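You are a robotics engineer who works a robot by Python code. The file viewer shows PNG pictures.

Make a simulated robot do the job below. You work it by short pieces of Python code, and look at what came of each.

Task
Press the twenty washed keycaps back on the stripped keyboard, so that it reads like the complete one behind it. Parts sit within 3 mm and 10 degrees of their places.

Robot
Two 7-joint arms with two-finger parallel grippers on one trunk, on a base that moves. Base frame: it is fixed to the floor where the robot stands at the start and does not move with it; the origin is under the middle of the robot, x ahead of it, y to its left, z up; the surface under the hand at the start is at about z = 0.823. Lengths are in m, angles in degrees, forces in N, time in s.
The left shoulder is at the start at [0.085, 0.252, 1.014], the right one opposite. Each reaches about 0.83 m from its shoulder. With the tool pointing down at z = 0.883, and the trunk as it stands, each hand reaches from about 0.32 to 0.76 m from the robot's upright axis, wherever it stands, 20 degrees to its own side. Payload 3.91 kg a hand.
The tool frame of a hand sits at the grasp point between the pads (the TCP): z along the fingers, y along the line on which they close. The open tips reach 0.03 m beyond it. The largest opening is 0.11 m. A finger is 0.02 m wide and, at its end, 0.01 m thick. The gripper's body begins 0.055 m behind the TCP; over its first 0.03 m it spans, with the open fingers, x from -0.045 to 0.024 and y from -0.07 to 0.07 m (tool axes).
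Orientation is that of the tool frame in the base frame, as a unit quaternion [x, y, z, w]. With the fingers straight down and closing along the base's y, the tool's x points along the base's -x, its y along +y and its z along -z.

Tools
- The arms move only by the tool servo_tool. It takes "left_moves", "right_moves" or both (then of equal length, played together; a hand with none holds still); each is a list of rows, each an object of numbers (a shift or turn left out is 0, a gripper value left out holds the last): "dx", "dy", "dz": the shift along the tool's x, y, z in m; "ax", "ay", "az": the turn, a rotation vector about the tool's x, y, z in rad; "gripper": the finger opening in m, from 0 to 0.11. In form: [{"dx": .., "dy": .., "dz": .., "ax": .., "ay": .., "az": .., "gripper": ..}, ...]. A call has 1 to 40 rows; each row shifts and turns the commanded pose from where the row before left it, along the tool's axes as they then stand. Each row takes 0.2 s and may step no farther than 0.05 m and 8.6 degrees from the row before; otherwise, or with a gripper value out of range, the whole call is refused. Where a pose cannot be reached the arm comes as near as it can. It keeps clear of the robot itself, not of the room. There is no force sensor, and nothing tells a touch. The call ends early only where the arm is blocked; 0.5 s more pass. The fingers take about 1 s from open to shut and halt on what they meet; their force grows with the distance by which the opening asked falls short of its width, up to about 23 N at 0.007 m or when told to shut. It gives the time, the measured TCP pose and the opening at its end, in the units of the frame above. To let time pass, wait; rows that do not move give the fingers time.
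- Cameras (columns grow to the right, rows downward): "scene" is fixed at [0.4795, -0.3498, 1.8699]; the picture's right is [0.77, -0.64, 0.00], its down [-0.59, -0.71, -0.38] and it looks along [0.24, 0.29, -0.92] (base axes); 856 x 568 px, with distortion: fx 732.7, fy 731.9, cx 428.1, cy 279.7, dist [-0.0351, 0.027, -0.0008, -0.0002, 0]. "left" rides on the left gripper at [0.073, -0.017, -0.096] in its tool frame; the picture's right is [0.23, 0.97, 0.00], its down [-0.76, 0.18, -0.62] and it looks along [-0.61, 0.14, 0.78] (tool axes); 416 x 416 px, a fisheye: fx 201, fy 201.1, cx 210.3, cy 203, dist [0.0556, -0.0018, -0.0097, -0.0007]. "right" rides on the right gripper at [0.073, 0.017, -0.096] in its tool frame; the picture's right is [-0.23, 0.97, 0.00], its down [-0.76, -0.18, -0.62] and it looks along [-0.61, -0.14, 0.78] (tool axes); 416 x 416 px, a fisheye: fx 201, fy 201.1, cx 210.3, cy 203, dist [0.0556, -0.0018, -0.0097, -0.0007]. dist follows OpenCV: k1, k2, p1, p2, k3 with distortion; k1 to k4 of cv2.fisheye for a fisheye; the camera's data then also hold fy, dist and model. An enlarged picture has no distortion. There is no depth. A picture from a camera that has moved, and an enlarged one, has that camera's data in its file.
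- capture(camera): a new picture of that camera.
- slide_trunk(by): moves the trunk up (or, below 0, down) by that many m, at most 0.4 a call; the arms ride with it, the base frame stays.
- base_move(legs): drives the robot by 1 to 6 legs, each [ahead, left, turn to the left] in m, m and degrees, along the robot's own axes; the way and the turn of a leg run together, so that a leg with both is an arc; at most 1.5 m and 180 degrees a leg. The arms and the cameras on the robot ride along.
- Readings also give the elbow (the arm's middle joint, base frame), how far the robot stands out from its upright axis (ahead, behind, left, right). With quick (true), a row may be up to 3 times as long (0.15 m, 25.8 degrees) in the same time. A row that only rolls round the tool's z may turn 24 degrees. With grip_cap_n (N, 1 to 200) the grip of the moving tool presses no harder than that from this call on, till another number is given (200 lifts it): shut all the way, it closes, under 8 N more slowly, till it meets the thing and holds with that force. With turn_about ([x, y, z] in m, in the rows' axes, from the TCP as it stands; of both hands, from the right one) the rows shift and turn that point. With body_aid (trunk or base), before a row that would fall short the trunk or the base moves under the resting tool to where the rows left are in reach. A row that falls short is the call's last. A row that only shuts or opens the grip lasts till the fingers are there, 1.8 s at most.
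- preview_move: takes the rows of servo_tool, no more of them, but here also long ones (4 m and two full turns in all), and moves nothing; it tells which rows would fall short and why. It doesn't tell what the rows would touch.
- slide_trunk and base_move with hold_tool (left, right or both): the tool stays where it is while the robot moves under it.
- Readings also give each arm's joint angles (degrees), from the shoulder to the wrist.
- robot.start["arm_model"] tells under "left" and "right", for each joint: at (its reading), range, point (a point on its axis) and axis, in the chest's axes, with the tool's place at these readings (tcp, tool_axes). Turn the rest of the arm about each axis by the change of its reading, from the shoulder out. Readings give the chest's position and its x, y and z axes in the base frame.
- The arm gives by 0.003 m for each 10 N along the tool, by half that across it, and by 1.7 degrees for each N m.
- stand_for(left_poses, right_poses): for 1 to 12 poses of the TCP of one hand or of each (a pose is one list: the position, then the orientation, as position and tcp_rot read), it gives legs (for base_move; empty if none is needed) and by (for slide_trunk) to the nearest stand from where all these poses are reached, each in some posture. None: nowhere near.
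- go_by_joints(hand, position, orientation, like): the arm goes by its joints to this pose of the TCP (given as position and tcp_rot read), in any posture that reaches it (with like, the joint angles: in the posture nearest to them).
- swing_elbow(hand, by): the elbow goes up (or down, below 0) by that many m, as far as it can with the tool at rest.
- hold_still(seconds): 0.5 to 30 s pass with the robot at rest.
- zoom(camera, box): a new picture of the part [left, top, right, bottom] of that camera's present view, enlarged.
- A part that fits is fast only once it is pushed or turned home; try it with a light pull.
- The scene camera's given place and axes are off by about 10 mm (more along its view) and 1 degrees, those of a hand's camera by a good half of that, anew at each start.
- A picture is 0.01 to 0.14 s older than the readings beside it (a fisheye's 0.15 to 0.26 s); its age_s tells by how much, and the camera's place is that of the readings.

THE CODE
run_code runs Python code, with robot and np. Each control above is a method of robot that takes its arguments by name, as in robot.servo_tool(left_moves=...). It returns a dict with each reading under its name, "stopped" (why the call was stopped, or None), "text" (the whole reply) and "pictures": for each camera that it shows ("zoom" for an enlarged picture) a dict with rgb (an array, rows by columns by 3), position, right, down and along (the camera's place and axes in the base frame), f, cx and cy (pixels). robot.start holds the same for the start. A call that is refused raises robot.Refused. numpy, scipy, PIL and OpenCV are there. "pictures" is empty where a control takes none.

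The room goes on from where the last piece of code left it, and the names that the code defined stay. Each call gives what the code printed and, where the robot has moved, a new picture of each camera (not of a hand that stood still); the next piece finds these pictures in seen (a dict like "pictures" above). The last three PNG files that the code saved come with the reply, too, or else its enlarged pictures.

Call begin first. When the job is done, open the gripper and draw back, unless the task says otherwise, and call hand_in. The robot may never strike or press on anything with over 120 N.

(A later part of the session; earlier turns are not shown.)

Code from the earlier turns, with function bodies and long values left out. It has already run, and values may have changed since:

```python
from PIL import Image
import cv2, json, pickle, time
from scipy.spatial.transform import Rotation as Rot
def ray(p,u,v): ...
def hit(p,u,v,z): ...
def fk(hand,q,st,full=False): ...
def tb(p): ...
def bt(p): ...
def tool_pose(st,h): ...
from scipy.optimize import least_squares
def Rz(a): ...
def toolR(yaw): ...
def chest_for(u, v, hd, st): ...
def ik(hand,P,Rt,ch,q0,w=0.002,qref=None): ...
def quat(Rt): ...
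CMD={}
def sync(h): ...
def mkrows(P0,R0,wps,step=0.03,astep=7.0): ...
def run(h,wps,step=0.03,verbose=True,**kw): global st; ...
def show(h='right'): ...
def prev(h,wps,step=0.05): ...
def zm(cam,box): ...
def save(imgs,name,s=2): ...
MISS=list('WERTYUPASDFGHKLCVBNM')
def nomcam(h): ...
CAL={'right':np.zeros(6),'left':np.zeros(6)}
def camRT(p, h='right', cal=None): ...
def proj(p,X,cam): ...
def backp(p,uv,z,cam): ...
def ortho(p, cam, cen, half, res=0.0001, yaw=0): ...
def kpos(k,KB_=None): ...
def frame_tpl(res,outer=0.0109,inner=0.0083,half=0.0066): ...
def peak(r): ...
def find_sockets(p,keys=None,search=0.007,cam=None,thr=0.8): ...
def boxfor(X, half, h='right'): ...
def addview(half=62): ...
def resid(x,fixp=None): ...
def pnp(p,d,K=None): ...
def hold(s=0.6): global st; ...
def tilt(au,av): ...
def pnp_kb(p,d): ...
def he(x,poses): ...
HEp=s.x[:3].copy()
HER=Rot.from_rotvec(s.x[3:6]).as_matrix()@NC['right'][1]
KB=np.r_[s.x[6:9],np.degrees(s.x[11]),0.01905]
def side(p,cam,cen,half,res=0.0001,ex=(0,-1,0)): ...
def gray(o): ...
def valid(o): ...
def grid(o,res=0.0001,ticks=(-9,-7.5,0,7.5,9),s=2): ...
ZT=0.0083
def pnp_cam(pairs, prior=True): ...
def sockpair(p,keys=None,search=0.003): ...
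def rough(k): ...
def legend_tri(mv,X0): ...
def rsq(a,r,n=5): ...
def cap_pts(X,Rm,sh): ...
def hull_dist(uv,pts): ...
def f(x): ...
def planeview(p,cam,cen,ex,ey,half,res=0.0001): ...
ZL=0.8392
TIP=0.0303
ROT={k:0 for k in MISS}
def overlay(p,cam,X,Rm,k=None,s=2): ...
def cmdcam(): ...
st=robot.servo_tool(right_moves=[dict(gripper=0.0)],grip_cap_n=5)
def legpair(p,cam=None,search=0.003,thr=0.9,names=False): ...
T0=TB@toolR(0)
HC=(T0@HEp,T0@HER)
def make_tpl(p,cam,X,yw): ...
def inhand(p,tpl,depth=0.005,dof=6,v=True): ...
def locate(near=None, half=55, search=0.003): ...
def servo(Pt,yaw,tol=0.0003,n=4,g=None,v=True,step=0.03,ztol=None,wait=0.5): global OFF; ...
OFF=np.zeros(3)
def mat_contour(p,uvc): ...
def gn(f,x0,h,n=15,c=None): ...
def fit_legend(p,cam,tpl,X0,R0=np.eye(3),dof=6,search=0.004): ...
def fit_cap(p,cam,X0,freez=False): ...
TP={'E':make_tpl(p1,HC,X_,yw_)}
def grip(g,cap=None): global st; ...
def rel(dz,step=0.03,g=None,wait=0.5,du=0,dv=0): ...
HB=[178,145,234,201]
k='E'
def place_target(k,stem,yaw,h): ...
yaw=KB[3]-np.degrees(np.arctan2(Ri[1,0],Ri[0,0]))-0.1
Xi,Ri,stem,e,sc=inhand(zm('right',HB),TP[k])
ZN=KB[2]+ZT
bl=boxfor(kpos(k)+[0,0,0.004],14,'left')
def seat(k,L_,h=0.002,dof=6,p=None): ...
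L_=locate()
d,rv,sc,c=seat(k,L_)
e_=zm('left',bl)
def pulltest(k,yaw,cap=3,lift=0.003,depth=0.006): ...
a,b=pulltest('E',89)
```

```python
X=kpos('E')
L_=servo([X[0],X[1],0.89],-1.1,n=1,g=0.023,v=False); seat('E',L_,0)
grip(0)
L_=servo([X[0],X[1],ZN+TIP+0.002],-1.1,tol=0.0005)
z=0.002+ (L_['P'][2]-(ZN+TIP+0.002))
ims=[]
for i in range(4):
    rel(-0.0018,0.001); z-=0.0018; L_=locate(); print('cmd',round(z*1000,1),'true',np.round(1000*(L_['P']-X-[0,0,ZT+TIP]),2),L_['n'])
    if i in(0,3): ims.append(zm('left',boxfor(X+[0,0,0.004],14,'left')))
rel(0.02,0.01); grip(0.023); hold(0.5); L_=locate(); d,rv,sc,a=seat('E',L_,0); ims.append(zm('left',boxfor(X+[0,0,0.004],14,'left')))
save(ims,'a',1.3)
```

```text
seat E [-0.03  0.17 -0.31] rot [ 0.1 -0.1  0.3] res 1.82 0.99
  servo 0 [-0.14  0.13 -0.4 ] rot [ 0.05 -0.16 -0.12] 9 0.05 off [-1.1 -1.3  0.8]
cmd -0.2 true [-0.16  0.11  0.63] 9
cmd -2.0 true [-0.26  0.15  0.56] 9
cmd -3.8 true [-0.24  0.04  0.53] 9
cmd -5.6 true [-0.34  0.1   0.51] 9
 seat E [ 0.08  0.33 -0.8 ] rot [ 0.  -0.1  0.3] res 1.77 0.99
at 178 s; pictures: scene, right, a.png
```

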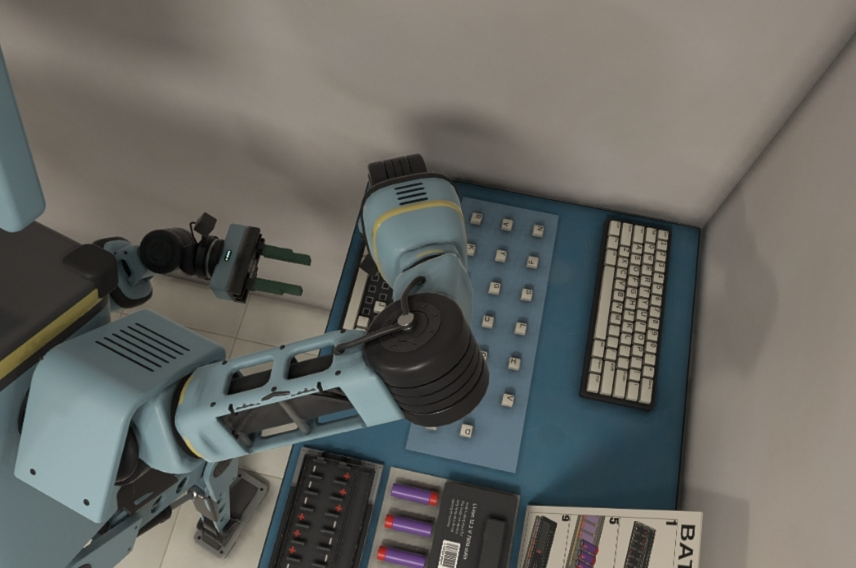

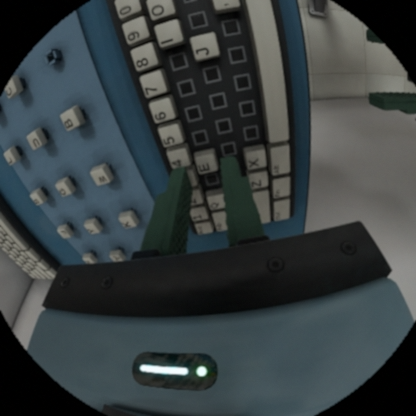

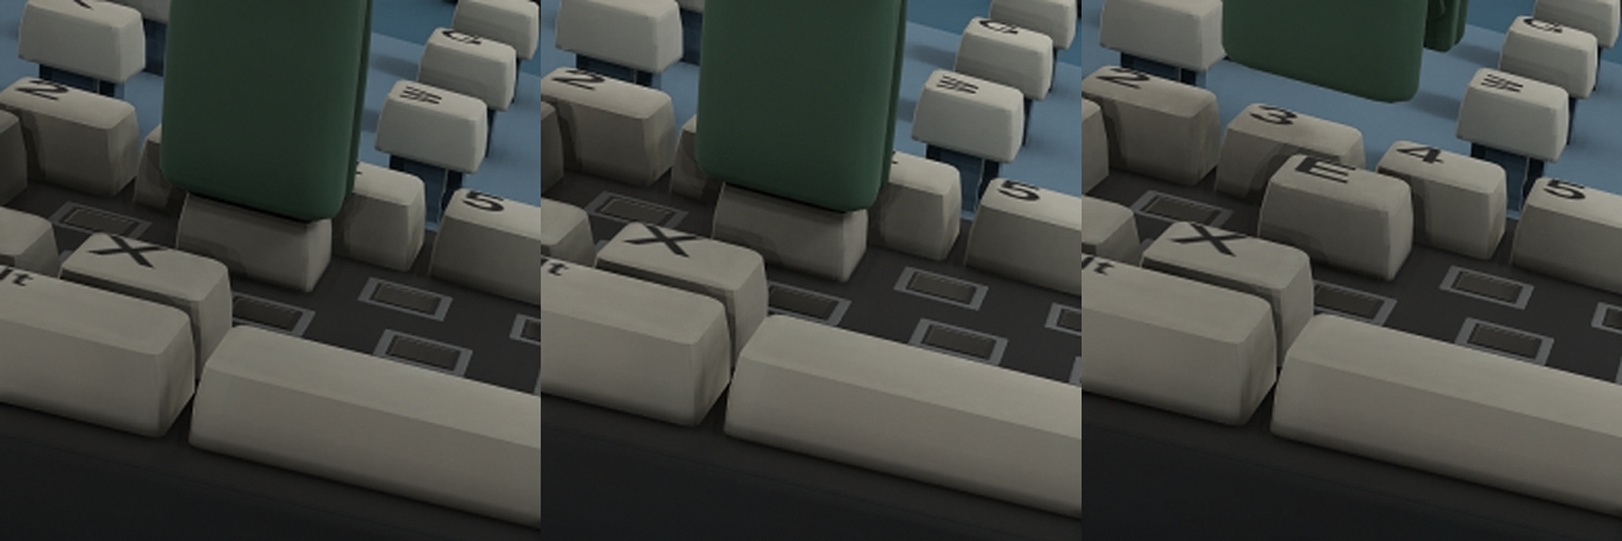

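```python
GRID={}
for r_,letters in enumerate(['RKWBEMT','AYGUCPD','NFSLHV']):
    for i,c in enumerate(letters): GRID[c]=np.array([0.5466,0.5457,ZL])+Rz(-1.0)@np.array([0.05*r_,(3-i)*0.056,0])
def locate(near=None,half=55,search=0.003):
    P,Rt=tool_pose(st,'right'); c=tb(P+Rt@HEp)
    if near is None:
        kx=np.clip(6.25-(Rz(-KB[3])@((c*0.65+tb(P)*0.35)-KB[:3]))[1]/0.01905,2.0,13.5); near=kpos((kx,0.6))
    p=zm('right',boxfor(near,half)); pr=legpair(p,search=search); prs=[pr]
    if len(pr[1])<6:
        p2=zm('right',boxfor(near,78)); prs.append(legpair(p2,search=0.005))
    prs=[q for q in prs if len(q[1])]; n=sum(len(q[1]) for q in prs)
    if n<3: raise RuntimeError('cannot locate')
    cam,x,e=pnp_cam(prs); Rt=cam[1]@HER.T
    if e>0.5 or np.abs(x[:3]).max()>0.004: raise RuntimeError(f'poor location {e} {x}')
    return dict(P=cam[0]-Rt@HEp,R=Rt,cam=cam,n=n,e=e,p=p)
LOG={}; DONE=['E']; ZS=0.897
def pick(k,depth=0.0044,v=False):
    X0=GRID[k]; LOG[k]={}
    cur=tb(CMD['right'][0])
    if cur[2]<ZS-0.002: rel(ZS-cur[2],wait=0)
    L_=servo([X0[0],X0[1],ZS],-1,n=1,g=0.03,v=v)
    L_=servo([X0[0],X0[1],0.886],-1,n=1,v=v)
    ph=zm('right',boxfor(X0,26)); X,yw,e,kk=fit_cap(ph,L_['cam'],X0)
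    print(k,'on mat: off',np.round(1000*(X-X0)[:2],2),'yaw',round(yw,1),'res',round(e,2),'n',L_['n']); LOG[k]['mat']=overlay(ph,L_['cam'],X,Rz(yw),kk,1)
    if np.abs(X-X0).max()>0.001 or e>2.0 or abs(yw+1)>4: raise RuntimeError('cap not as expected')
    TP[k]=make_tpl(ph,L_['cam'],X,yw)
    Pt=np.array([X[0],X[1],ZL+TIP-depth]); L_=servo(Pt,-1,tol=0.0006,ztol=0.00045,n=5,step=0.008,v=v)
    print(' grip pose err',np.round(1000*(L_['P']-Pt),2))
    o=grip(0,3); hold(0.5); a=inhand(zm('right',HB),TP[k],depth)
    if not 0.015<o<0.017: raise RuntimeError(f'opening {o}')
    rel(0.004,0.002,wait=1.0); b=inhand(zm('right',HB),TP[k],depth)
    if abs(a[0][2]-b[0][2])>0.0006 or b[4]<0.85: raise RuntimeError('slipping')
    rel(0.007,0.0035,wait=0); rel(ZS+0.002-Pt[2]-0.011); LOG[k]['held']=zm('right',HB); c=inhand(LOG[k]['held'],TP[k],depth)
    print(' opening',st['right_opening'])
    if abs(c[0][2]-b[0][2])>0.0006 or c[4]<0.85: raise RuntimeError('slipping')
    return c
ih=pick('Y',v=True); save([LOG['Y']['mat'],LOG['Y']['held']],'a',1.5)
```

```text
servo 0 [-0.55 -0.68  0.64] rot [ 0.22 -0.25 -0.24] 11 0.04 off [-0.9 -1.4  1.2]
  servo 0 [0.08 0.56 0.15] rot [ 0.21 -0.25 -0.26] 11 0.05 off [-0.4 -0.7  0.6]
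Y on mat: off [0.16 0.29] yaw -0.8 res 0.87 n 11
  servo 0 [0.54 0.16 0.05] rot [ 0.2  -0.24 -0.26] 9 0.04 off [-0.5 -1.3  0.4]
 grip pose err [0.54 0.16 0.05]
 in hand: top [-0.12 -0.55] depth 4.8 rot [-0.3 -0.2  0.1] stem [ -0.08  -0.63 -40.5 ] res 2.83 0.97
 in hand: top [ 2.18 -5.43] depth 6.77 rot [24.7 10.5  7.2] stem [ -0.86   0.62 -36.91] res 45.63 0.48
Traceback (most recent call last):
  File "code43", line 38, in <module>
    ih=pick('Y',v=True); save([LOG['Y']['mat'],LOG['Y']['held']],'a',1.5)
  File "code43", line 33, in pick
    if abs(a[0][2]-b[0][2])>0.0006 or b[4]<0.85: raise RuntimeError('slipping')
                                                 ^^^^^^^^^^^^^^^^^^^^^^^^^^^^^^
RuntimeError: slipping
at 188 s; pictures: scene, right, 386_zoom.png, 389_zoom.png, 392_zoom.png
```

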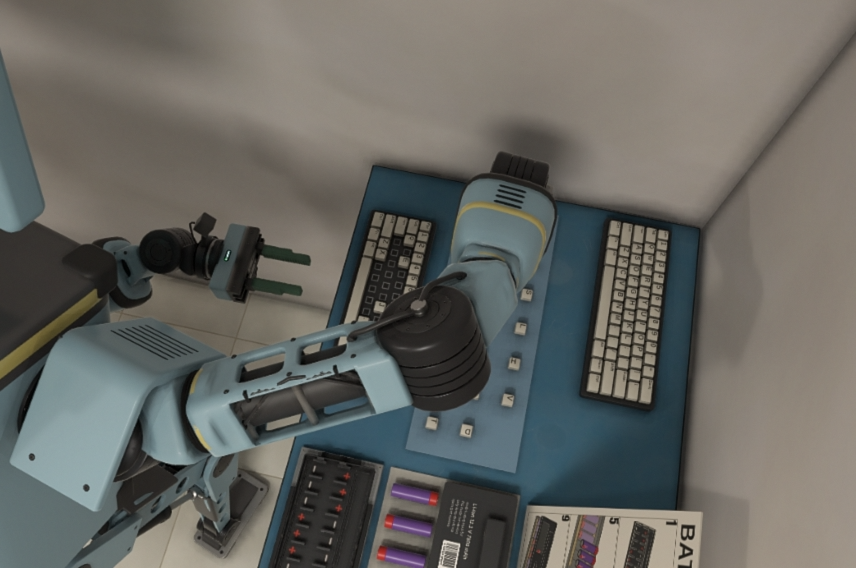

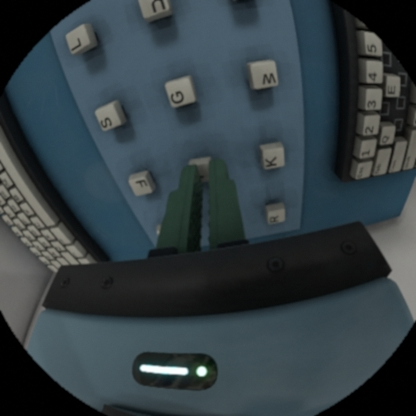

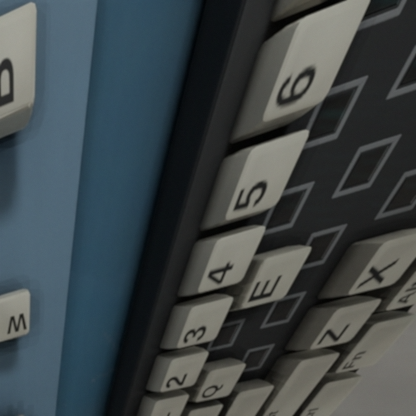

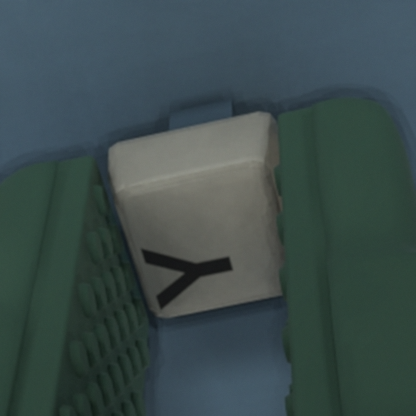

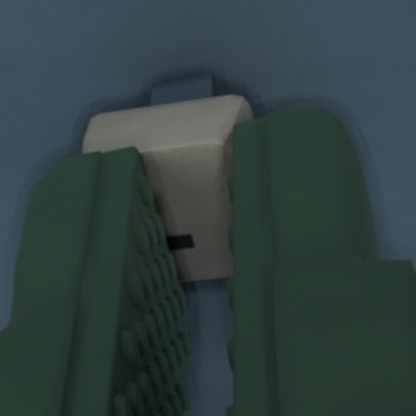

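```python
show()
rel(0.008,wait=0); grip(0.03)
ih=pick('Y',depth=0.0055,v=True); save([LOG['Y']['mat'],LOG['Y']['held']],'a',1.5)
```

```text
right at [0.5975 0.6578 0.8704] err mm [-0.8  2.   0.9] rot [ 0.25  0.03 -0.12] open 0.0076 elbow [0.54 0.38 1.18] q [-34.0, 126.0, 34.8, 76.8, 115.1, -63.2, -4.7]
  servo 0 [ 0.42  0.36 -1.16] rot [ 0.27 -0.16 -0.2 ] 11 0.04 off [-1.  -1.4  0.4]
  servo 0 [ 0.15 -0.72  0.52] rot [ 0.25 -0.15 -0.21] 11 0.05 off [-1.4 -1.8  1.6]
Y on mat: off [0.66 0.41] yaw -0.7 res 0.95 n 11
  servo 0 [0.14 0.05 0.29] rot [ 0.26 -0.18 -0.21] 9 0.04 off [-1.6 -1.1  1. ]
 grip pose err [0.14 0.05 0.29]
 in hand: top [-0.05 -0.3 ] depth 5.66 rot [-1.2  0.2 -0.2] stem [ -0.11  -0.6  -39.64] res 2.84 0.96
 in hand: top [-0.05 -0.33] depth 5.71 rot [-1.2  0.5 -0. ] stem [ -0.17  -0.65 -39.59] res 2.78 0.96
 in hand: top [-0.08 -0.44] depth 5.89 rot [-1.3  0.4 -0.1] stem [ -0.17  -0.79 -39.41] res 3.49 0.95
 opening 0.0161
at 201 s; pictures: scene, right, a.png
```

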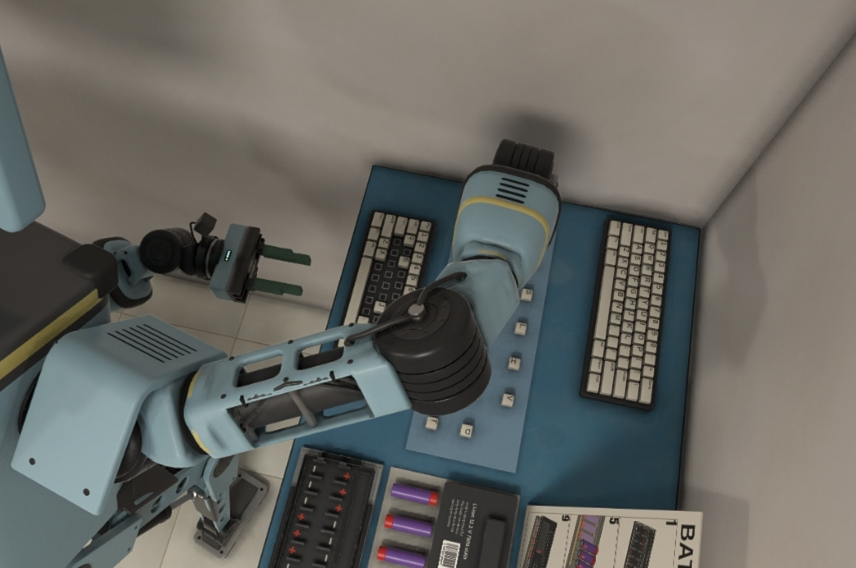

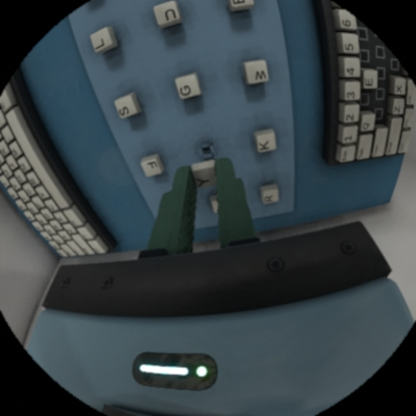

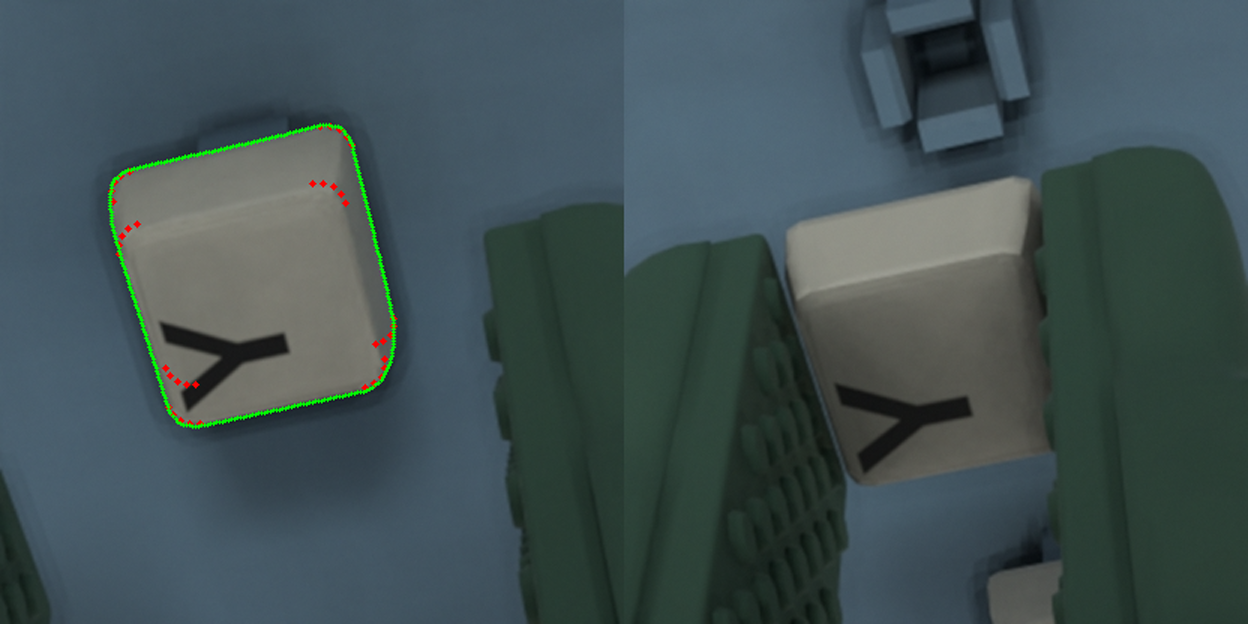

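```python
def inhand3(p,tpl,depth):
    X0=np.array([0,0,-(TIP-depth)])
    X,Rm,e,sc=fit_legend(p,HC,tpl,X0,dof=4)
    # slide along the line of sight to the known depth
    Xl=X+Rm@tpl['pts'].mean(0); d=Xl-HC[0]; X=X+d*(X0[2]-X[2])/d[2]
    return X,Rm,X+[0,0,-0.015],e,sc
k='Y'; X3,R3,stem,e,sc=inhand3(LOG[k]['held'],TP[k],0.0052); print(stem*1000)
yaw=KB[3]-ROT[k]
Pt=place_target(k,stem,yaw,0.002)
L_=servo([Pt[0],Pt[1],ZS],yaw,n=1); L_=servo(Pt,yaw,tol=0.0004,step=0.01)
pl=zm('left',boxfor(kpos(k),34,'left'))
o=ortho(pl,camRT(pl,'left'),kpos('G'),(0.06,0.045),0.0001,KB[3])
for kk_ in MISS:
    d=Rz(-KB[3])@(kpos(kk_)-kpos('G')); cv2.circle(o,(int(600-d[1]*1e4),int(450-d[0]*1e4)),4,(255,0,0),-1)
save(o,'a',1); save(pl,'b',2)
```

```text
[  0.0474  -0.0626 -40.1   ]
  servo 0 [-1.2  -0.62 -0.14] rot [ 0.16  0.02 -0.17] 9 0.05 off [-1.7 -1.1  0.7]
  servo 0 [ 0.42  0.07 -1.05] rot [ 0.12 -0.05 -0.13] 8 0.04 off [-0.5 -0.5  0.9]
  servo 1 [-0.62 -0.19  0.19] rot [ 0.17  0.01 -0.14] 8 0.05 off [-0.9 -0.6  1.9]
  servo 2 [0.39 0.04 0.21] rot [ 0.18 -0.04 -0.14] 8 0.04 off [-0.3 -0.4  1.8]
at 206 s; pictures: scene, right, a.png, b.png
```

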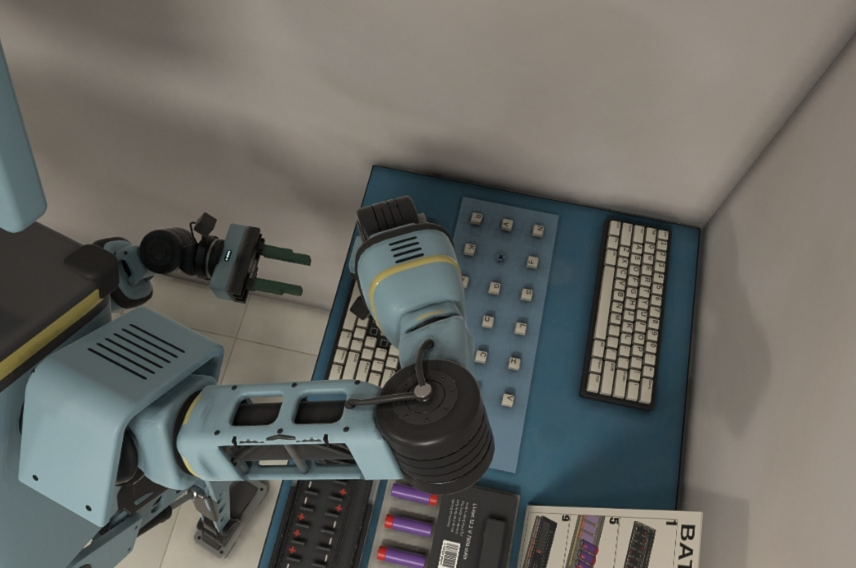

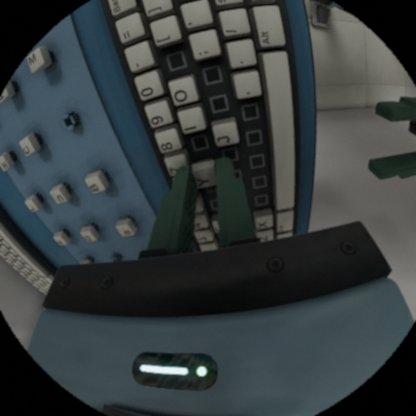

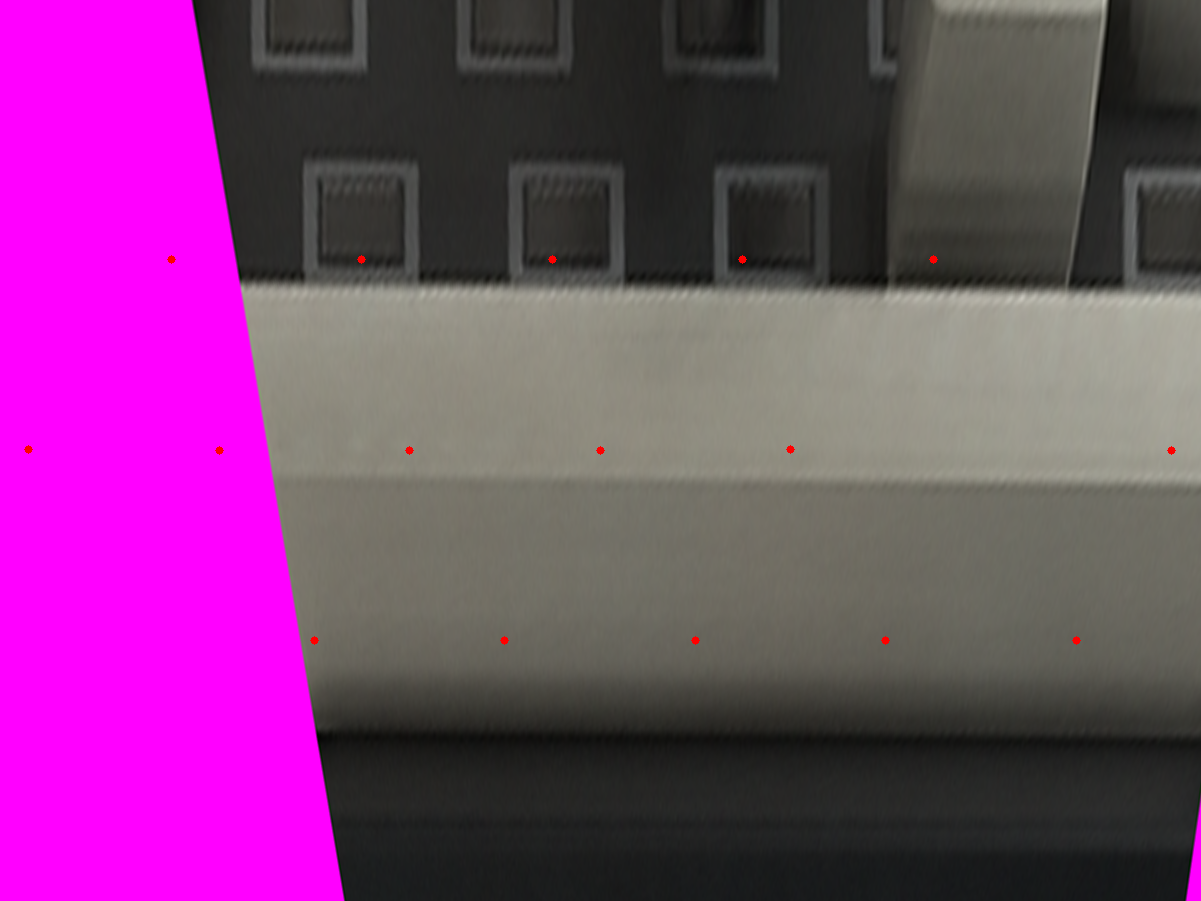

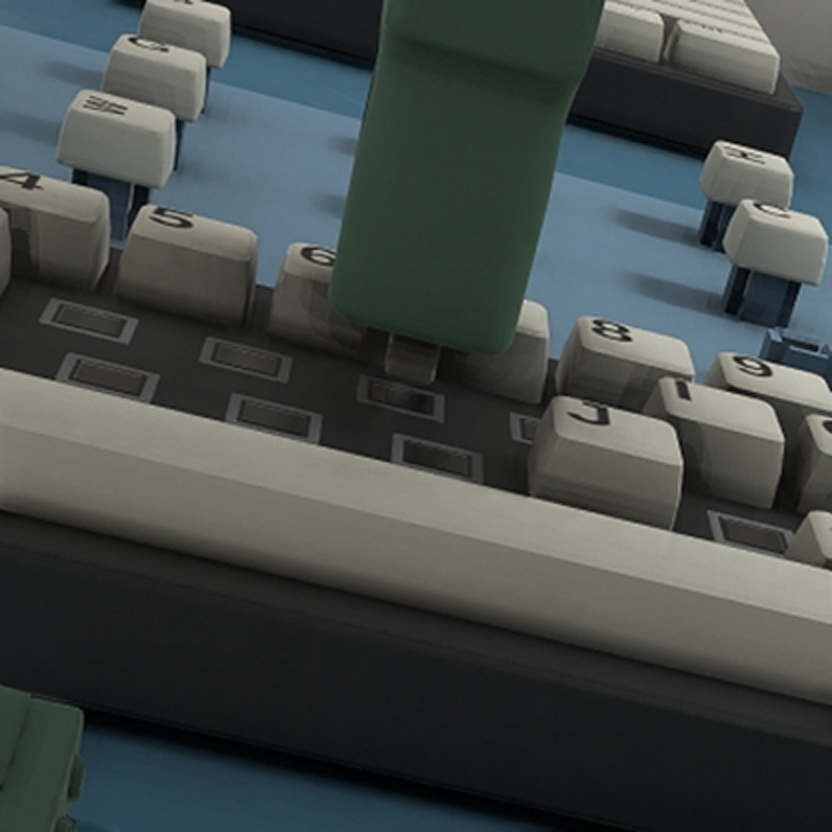

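```python
Xs=np.array([kpos(c) for c in 'FGHRTY']); uv=(np.array([(108,378),(275,419),(437,459),(90,320),(245,359),(401,398)])+0.5)/2-0.5
def fitcal(prs,x0):
    f=lambda x:np.r_[np.concatenate([(proj(p,X,camRT(p,'left',x))-uv).ravel() for p,X,uv in prs]),0.2*x[:3]/0.005,0.2*x[3:]/0.01]
    s=least_squares(f,x0,x_scale=1e-3,loss='soft_l1',f_scale=0.3); return s.x,np.std(s.fun[:-6])
CAL['left'],e=fitcal([(pl,Xs,uv)],np.zeros(6)); print(CAL['left'],e)
def leftpairs(p,cam,search=0.003):
    d=find_sockets(p,[c for c in MISS if c not in DONE],search,cam,thr=0.7)
    a=(p,np.array([kpos(k) for k in d]),np.array([v[0] for v in d.values()])); b=legpair(p,cam,search,thr=0.75)
    return [q for q in (a,b) if len(q[1])]
pw=[pl,zm('left',boxfor(kpos('E')+[0,0,0.012],34,'left')),zm('left',boxfor(kpos('O')+[0,0,0.012],34,'left'))]
for it in range(2):
    prs=sum([leftpairs(p,camRT(p,'left'),0.004) for p in pw],[]); CAL['left'],e=fitcal(prs,CAL['left']); print([len(q[1]) for q in prs],CAL['left'],e)
def sideview(k,h=0.004):
    p=zm('left',boxfor(kpos(k)+[0,0,0.011],26,'left')); cam=camRT(p,'left'); prs=leftpairs(p,cam,0.005)
    if prs:
        c0,R0=cam
        f=lambda x:np.concatenate([(proj(p,X,(c0+[0,x[0]*1e-3,x[1]*1e-3],R0))-uv).ravel() for _,X,uv in prs])
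        s=least_squares(f,[0,0],loss='soft_l1',f_scale=0.3); cam=(c0+[0,s.x[0]*1e-3,s.x[1]*1e-3],R0)
    o=side(p,cam,kpos(k)+[0,0,h],0.0104,0.00005,ex=Rz(KB[3])@np.array([0,-1.,0]))[:416,:416]
    o=np.clip(o.astype(float)*1.8,0,255).astype(np.uint8)
    for t in (-3,3): o[::4,208+t*20]=(255,0,0)
    o[208+int(h*2e4),::4]=(255,0,0)
    return o
print('predicted stem',1000*(L_['P']+L_['R']@T0.T@stem-kpos(k)))
save(sideview(k),'a',2)
```

```text
[ 0.0022  0.0034 -0.0004 -0.0147  0.0001 -0.0049] 0.26885598598028765
[2, 6, 1, 9, 16] [ 0.0021  0.0045  0.0005 -0.0097 -0.0002 -0.0037] 0.15481070521631465
[2, 6, 1, 9, 16] [ 0.0021  0.0045  0.0005 -0.0097 -0.0002 -0.0037] 0.14504135738441168
predicted stem [0.4118 0.1608 2.207 ]
at 206 s; pictures: a.png
```

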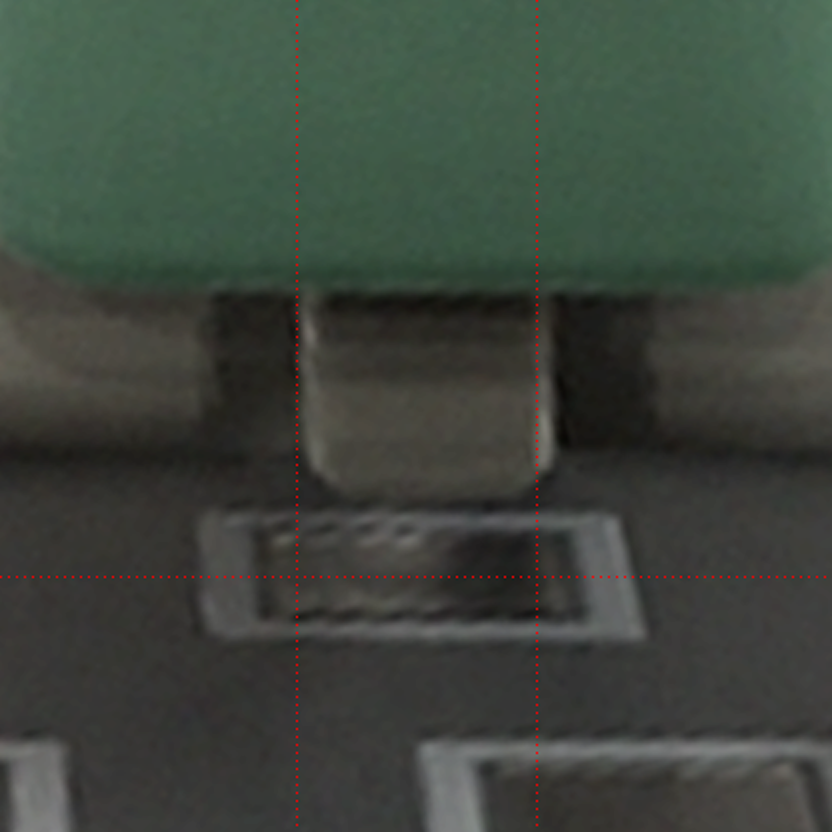

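```python
def stem_world(L_,stem): return L_['P']+L_['R']@T0.T@stem
def place(k,v=False,sv=True):
    yaw=KB[3]-ROT[k] if ROT[k]!=180 else KB[3]+180
    X=kpos(k); cur=tb(CMD['right'][0])
    if np.linalg.norm((cur-X)[:2])>0.005:
        if ROT[k]==180:
            run('right',[(bt([X[0]+0.03,min(X[1],0.6),ZS+0.005]),toolR(-1))],verbose=False)
            run('right',[(CMD['right'][0],toolR(89)),(CMD['right'][0],toolR(yaw))],verbose=False)
        elif ROT[k]!=0:
            run('right',[(bt([X[0],X[1],ZS+0.005]),toolR(-1))],verbose=False)
        L_=servo([X[0],X[1],ZS],yaw,n=1,v=v)
    Xi,Ri,stem,e,sc=inhand(zm('right',HB),TP[k],0.0055,4)
    if sc<0.85 or np.abs(Xi[:2]).max()>0.002 or not 0.0045<TIP+Xi[2]<0.0072: raise RuntimeError('cap moved in hand')
    yaw-=np.degrees(np.arctan2(Ri[1,0],Ri[0,0]))*0.7
    Pt=place_target(k,stem,yaw,0); Pt[2]=ZN+TIP+0.0028
    for att in range(4):
        L_=servo(Pt,yaw,tol=0.00045,ztol=0.0008,n=4,step=0.008,v=v)
        if sv and att==0: LOG[k]['side']=sideview(k)
        rel(ZN+TIP+0.0006-L_['P'][2],0.0012); L_=locate()
        off=1000*(stem_world(L_,stem)-X); gap=1000*(L_['P'][2]-TIP-ZN); print(' at mouth: stem',np.round(off,2),'gap',round(gap,2))
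        if gap>1.15:
            rel(-(gap-0.6)*1e-3); L_=locate(); off=1000*(stem_world(L_,stem)-X); gap=1000*(L_['P'][2]-TIP-ZN); print(' at mouth: stem',np.round(off,2),'gap',round(gap,2))
        if np.abs(off[:2]).max()<0.65 and gap<1.3: break
        globals()['OFF']=OFF-np.r_[off[:2]*0.3e-3,0]
    else: raise RuntimeError('not aligned')
    b=inhand(zm('right',HB),TP[k],0.0055,4)
    if np.abs(b[0]-Xi).max()>0.0009: raise RuntimeError('cap pushed in hand')
    grip(0.022); hold(0.5); rel(0.008); L_=locate()
    d,rv,sc,p=seat(k,L_,0.0005); LOG[k]['drop']=p
    if sc<0.85 or d[2]>1.5 or np.abs(d[:2]).max()>1.3: raise RuntimeError('not seated')
    return yaw
def press(k,yaw,over=0.0045):
    X=kpos(k)
    grip(0,10)
    L_=servo([X[0],X[1],ZN+TIP+0.003],yaw,tol=0.0006,ztol=0.001,n=3,v=False)
    rel(ZN+TIP-over-L_['P'][2],0.0015,wait=0.6); L_=locate(); pz=1000*(L_['P']-X-[0,0,ZT+TIP]); print(' pressed: tips at',np.round(pz,2))
    rel(0.008,0.004,wait=0); rel(0.016,g=0.03,wait=0.9); L_=locate()
    d,rv,sc,p=seat(k,L_,0); LOG[k]['end']=p; LOG[k]['res']=(d,rv,pz)
    if sc<0.85 or d[2]>1.0 or pz[2]>1.0: raise RuntimeError('not home')
    DONE.append(k)
yaw=place('Y',v=True); press('Y',yaw)
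save([LOG['Y'][n] for n in('side','drop','end')],'a',1.3)
```

```text
in hand: top [ 0.05 -0.09] depth 5.19 rot [ 0.   0.  -0.1] stem [  0.05  -0.09 -40.11] res 4.55 0.95
  servo 0 [ 0.15  0.99 -0.23] rot [ 0.14  0.   -0.24] 7 0.03 off [-0.7 -0.4  1.5]
  servo 1 [-0.46 -0.58  0.06] rot [ 0.21 -0.01 -0.24] 8 0.05 off [-0.9 -1.4  1.8]
  servo 2 [0.31 0.64 0.08] rot [ 0.15  0.03 -0.23] 7 0.05 off [-0.4 -0.8  1.7]
  servo 3 [ 0.53 -0.28 -0.03] rot [ 0.14 -0.04 -0.24] 7 0.03 off [-0.7 -1.5  1.6]
 at mouth: stem [ 0.35 -0.16 -0.92] gap 0.59
 in hand: top [ 0.04 -0.13] depth 5.25 rot [ 0.   0.  -0.1] stem [  0.04  -0.13 -40.05] res 4.44 0.95
 seat Y [-0.2   0.3  -0.66] rot [0.1 0.  0.6] res 1.87 0.99
 pressed: tips at [-0.65 -0.31  0.41]
 seat Y [ 0.04  0.3  -0.7 ] rot [0.1 0.1 0.6] res 1.73 1.0
at 221 s; pictures: scene, right, a.png
```

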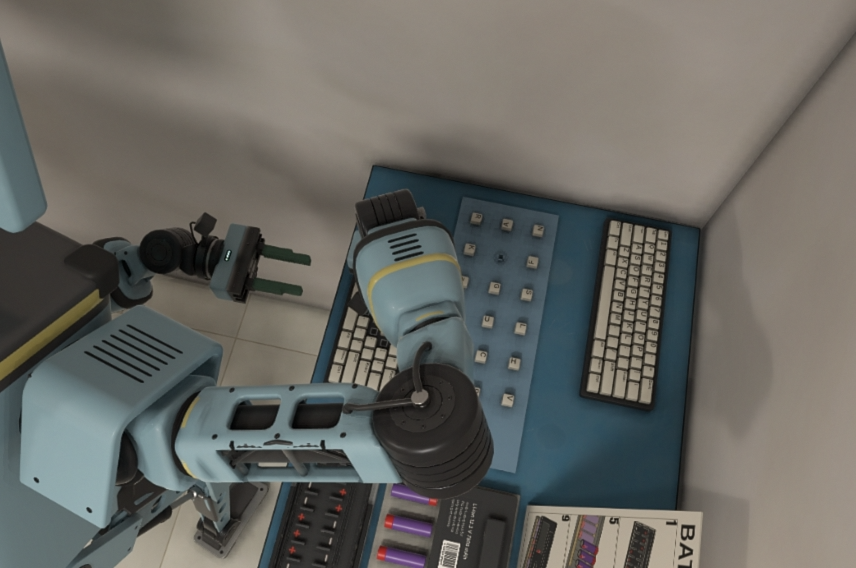

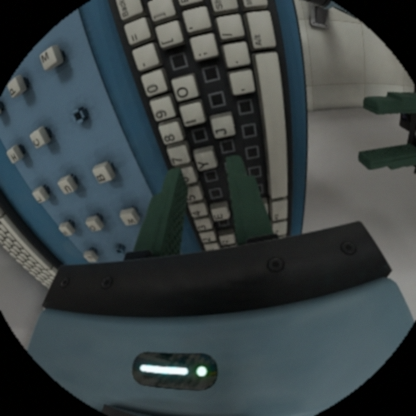

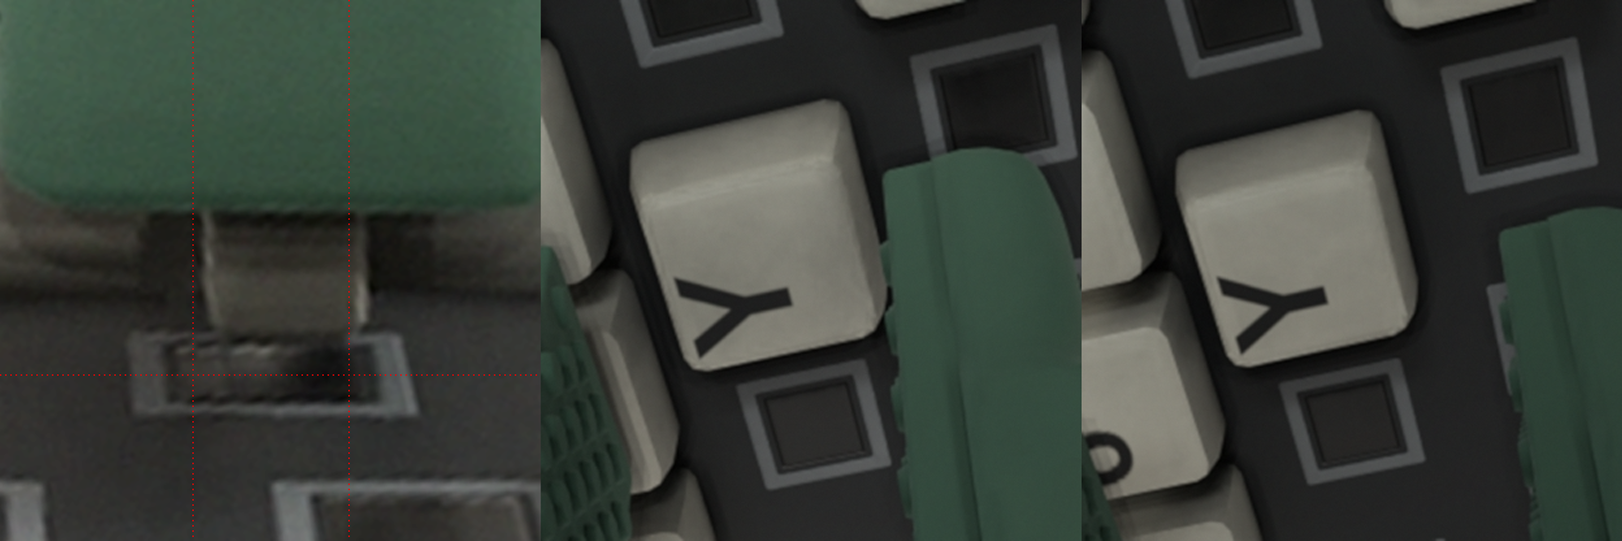

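```python
p=zm('left',[20,100,120,200]); cam=camRT(p,'left')
o=ortho(p,cam,[0.45,0.77,0.823],(0.06,0.12),0.0003); 
for t in (0.78,0.79,0.80): o[::4,int(200-(t-0.77)/0.0003)]=(255,0,0)
save([o,cv2.resize(p['rgb'],(801,801))],'a',1)
a,b=pulltest('Y',89,depth=0.0065)
save([a,b],'b',1.3)
```

```text
seat Y [-0.46 -0.01 -0.68] rot [ 0.3 -0.9  0.5] res 5.54 0.95
tip -6.657031151324544
 seat Y [-0.49  0.02 -0.74] rot [ 0.6 -0.8  0.4] res 5.76 0.95
0.0161
 seat Y [-0.06 -0.11 -0.03] rot [ 1.1 -1.5  0.2] res 7.56 0.9
rose 2.893088046374892 0.0159
 seat Y [-0.11 -0.1  -0.15] rot [ 1.1 -1.6  0.2] res 7.6 0.89
 seat Y [-0.59  0.03 -0.93] rot [ 0.7 -0.5  0.4] res 4.47 0.97
at 235 s; pictures: scene, right, a.png, b.png
```

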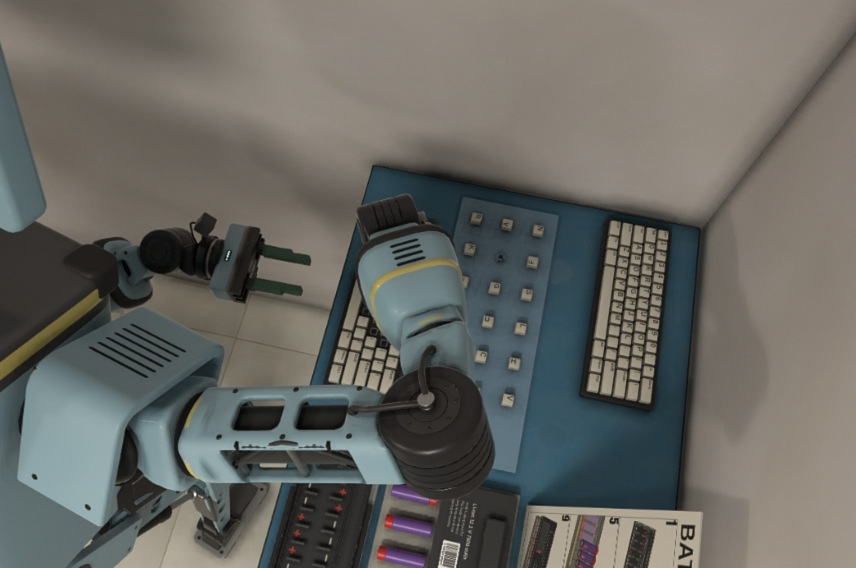

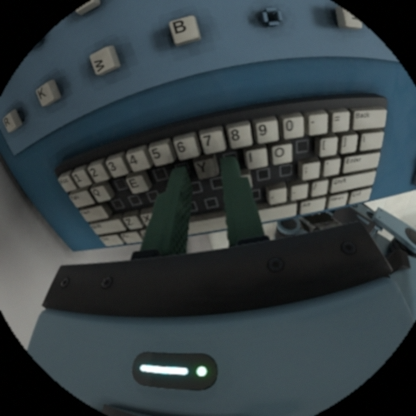

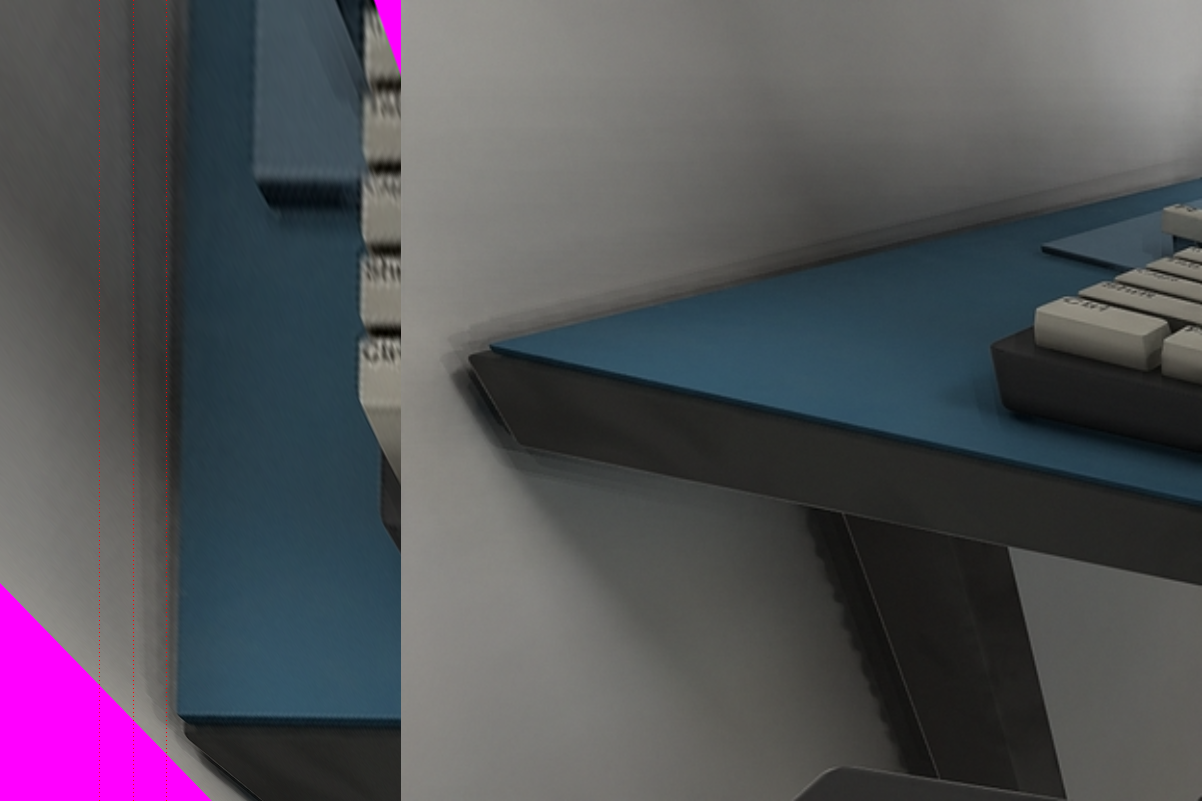

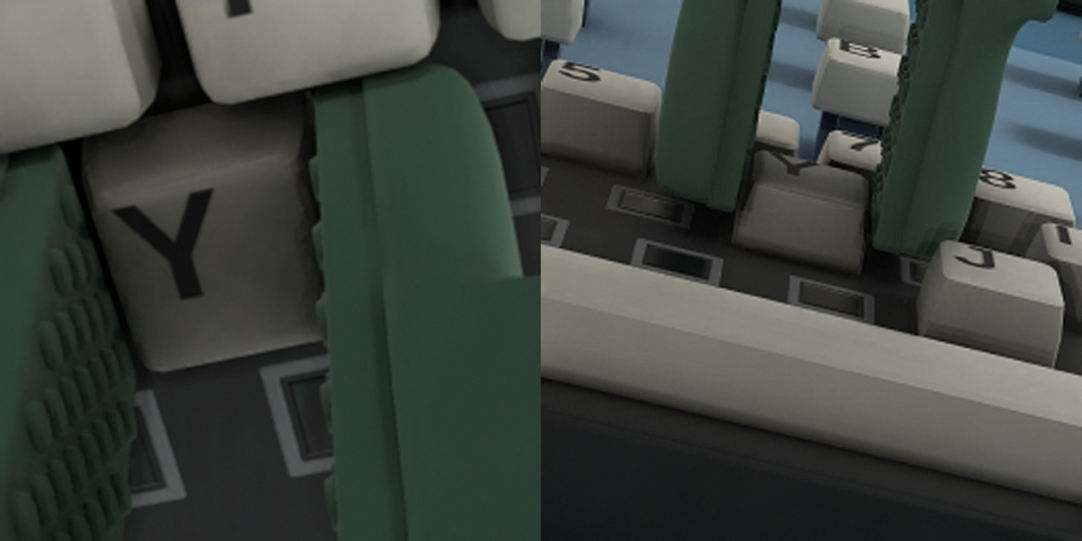

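```python
run('right',[(bt([0.44,0.57,0.93]),toolR(60),0.11),(bt([0.37,0.62,1.02]),toolR(-1))],verbose=False); hold(0.8); show(); print(st['stands out'],st['robot x, y, heading'])
L_=locate(kpos('G'),40); print(L_['P'],L_['n'],L_['e'])
p=zm('right',boxfor([0.15,0.78,0],40))
o=ortho(p,L_['cam'],[0.15,0.78,0],(0.1,0.2),0.0005)
for t in (0.76,0.78,0.80): o[::4,int(round(200-(t-0.78)/0.0005))]=(255,0,0)
p2=zm('right',boxfor([0.42,0.77,0.823],40)); o2=ortho(p2,L_['cam'],[0.42,0.78,0.8215],(0.04,0.08),0.0002)
for t in (0.77,0.78,0.79): o2[::4,int(round(200-(t-0.78)/0.0002))]=(255,0,0)
save([o,o2],'a',1)
```

```text
right at [0.3702 0.6212 1.0174] err mm [ 0.2  1.2 -2.6] rot [-0.15 -0.07  0.1 ] open 0.1097 elbow [0.49 0.35 1.3 ] q [-5.9, 135.3, 35.9, 114.1, 120.9, -69.6, 31.4]
[0.507, 0.3, 0.314, 0.554] [0.1908, 0.1749, 23.2]
[0.3702 0.6209 1.0181] 9 0.04121442222107137
at 239 s; pictures: scene, right, a.png
```

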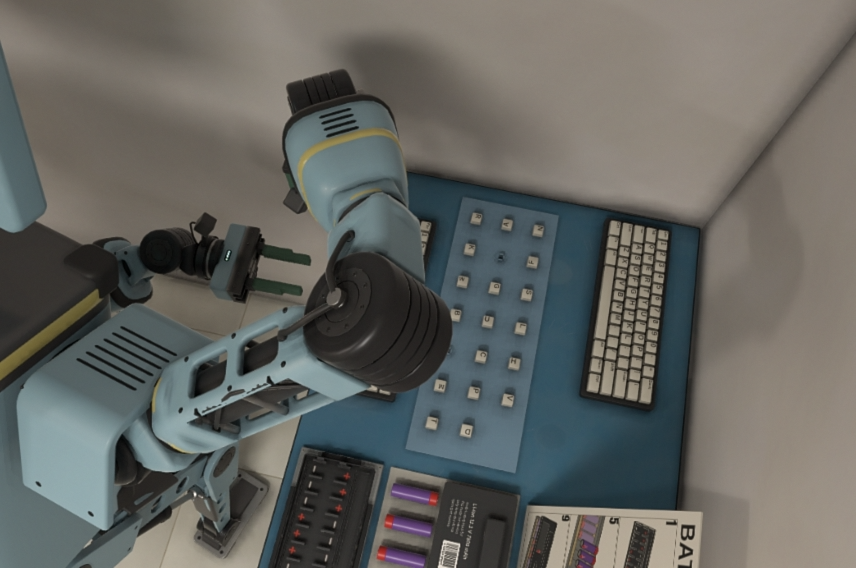

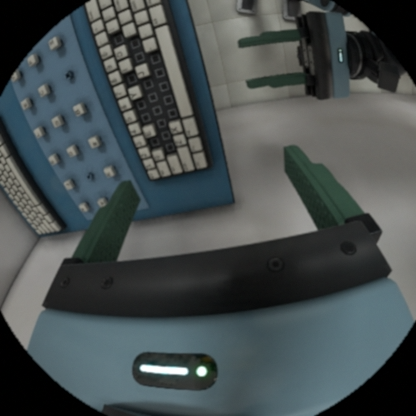

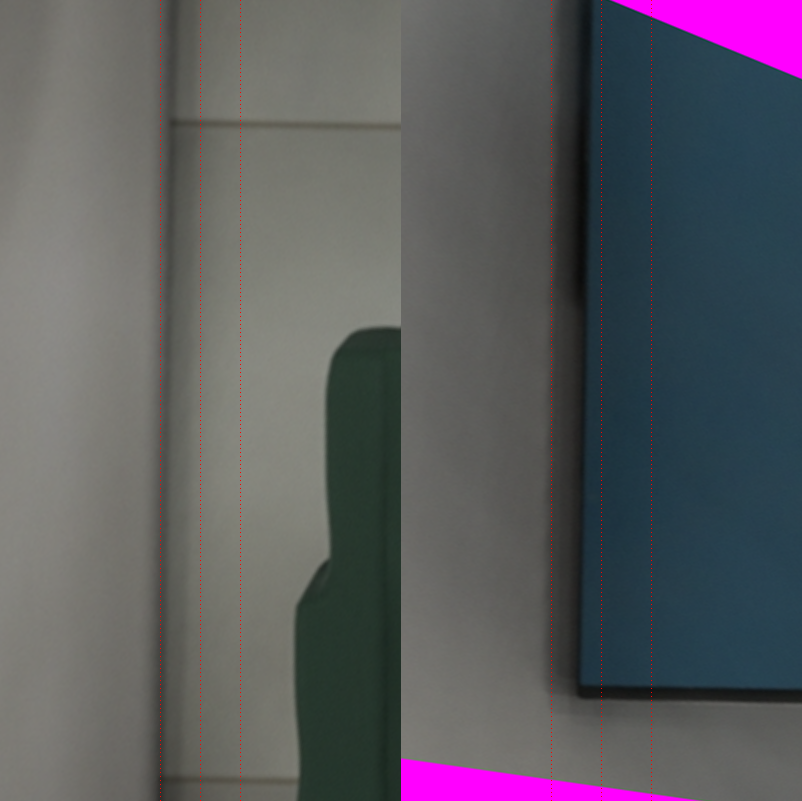

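```python
_inhand=inhand
def inhand(p,tpl,depth=0.005,dof=6,v=True):
    if dof==6: return _inhand(p,tpl,depth,6,False)
    a=_inhand(p,tpl,depth,4,False); b=_inhand(p,tpl,depth,6,False)
    stem=(a[2]+b[2])/2
    if v: print(' in hand: stem',np.round(stem*1000,2),'depth',round((TIP+a[0][2])*1000,2),round((TIP+b[0][2])*1000,2),'rot',np.round(np.degrees(Rot.from_matrix(b[1]).as_rotvec()),1),'match',round(a[4],2))
    return a[0],a[1],stem,a[3],a[4]
def job(k,depth=0.0056):
    pick(k,depth); yaw=place(k); press(k,yaw)
def sheet(ks,name='a'):
    rows=[np.hstack([(LOG[k][n]['rgb'] if isinstance(LOG[k][n],dict) else LOG[k][n]) for n in('mat','held','side','end')]) for k in ks]
    im=np.vstack(rows); s=0.8 if len(ks)<=3 else 0.6
    Image.fromarray(cv2.resize(im,None,fx=s,fy=s,interpolation=cv2.INTER_AREA)).save(name+'.png')
run('right',[(bt([0.54,0.67,0.92]),toolR(-1),0.03)],verbose=False)
job('R'); sheet('R')
```

```text
R on mat: off [-0.1   0.46] yaw -0.7 res 0.91 n 14
 grip pose err [-0.16 -0.1  -0.15]
 opening 0.0159
 in hand: stem [ -0.02  -0.16 -39.38] depth 5.59 6.25 rot [-0.9 -1.1  0.2] match 0.98
 at mouth: stem [ 0.18 -0.29 -0.12] gap 0.66
 in hand: stem [ -0.05  -0.15 -39.36] depth 5.73 6.15 rot [-0.6 -0.8  0.4] match 0.99
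 seat R [-0.1   0.06 -0.63] rot [-0.2  0.2  0.7] res 1.38 0.99
 pressed: tips at [-0.22  0.12  0.48]
 seat R [-0.05  0.19 -0.34] rot [-0.1 -0.   0.7] res 1.39 0.99
at 265 s; pictures: scene, right, a.png
```

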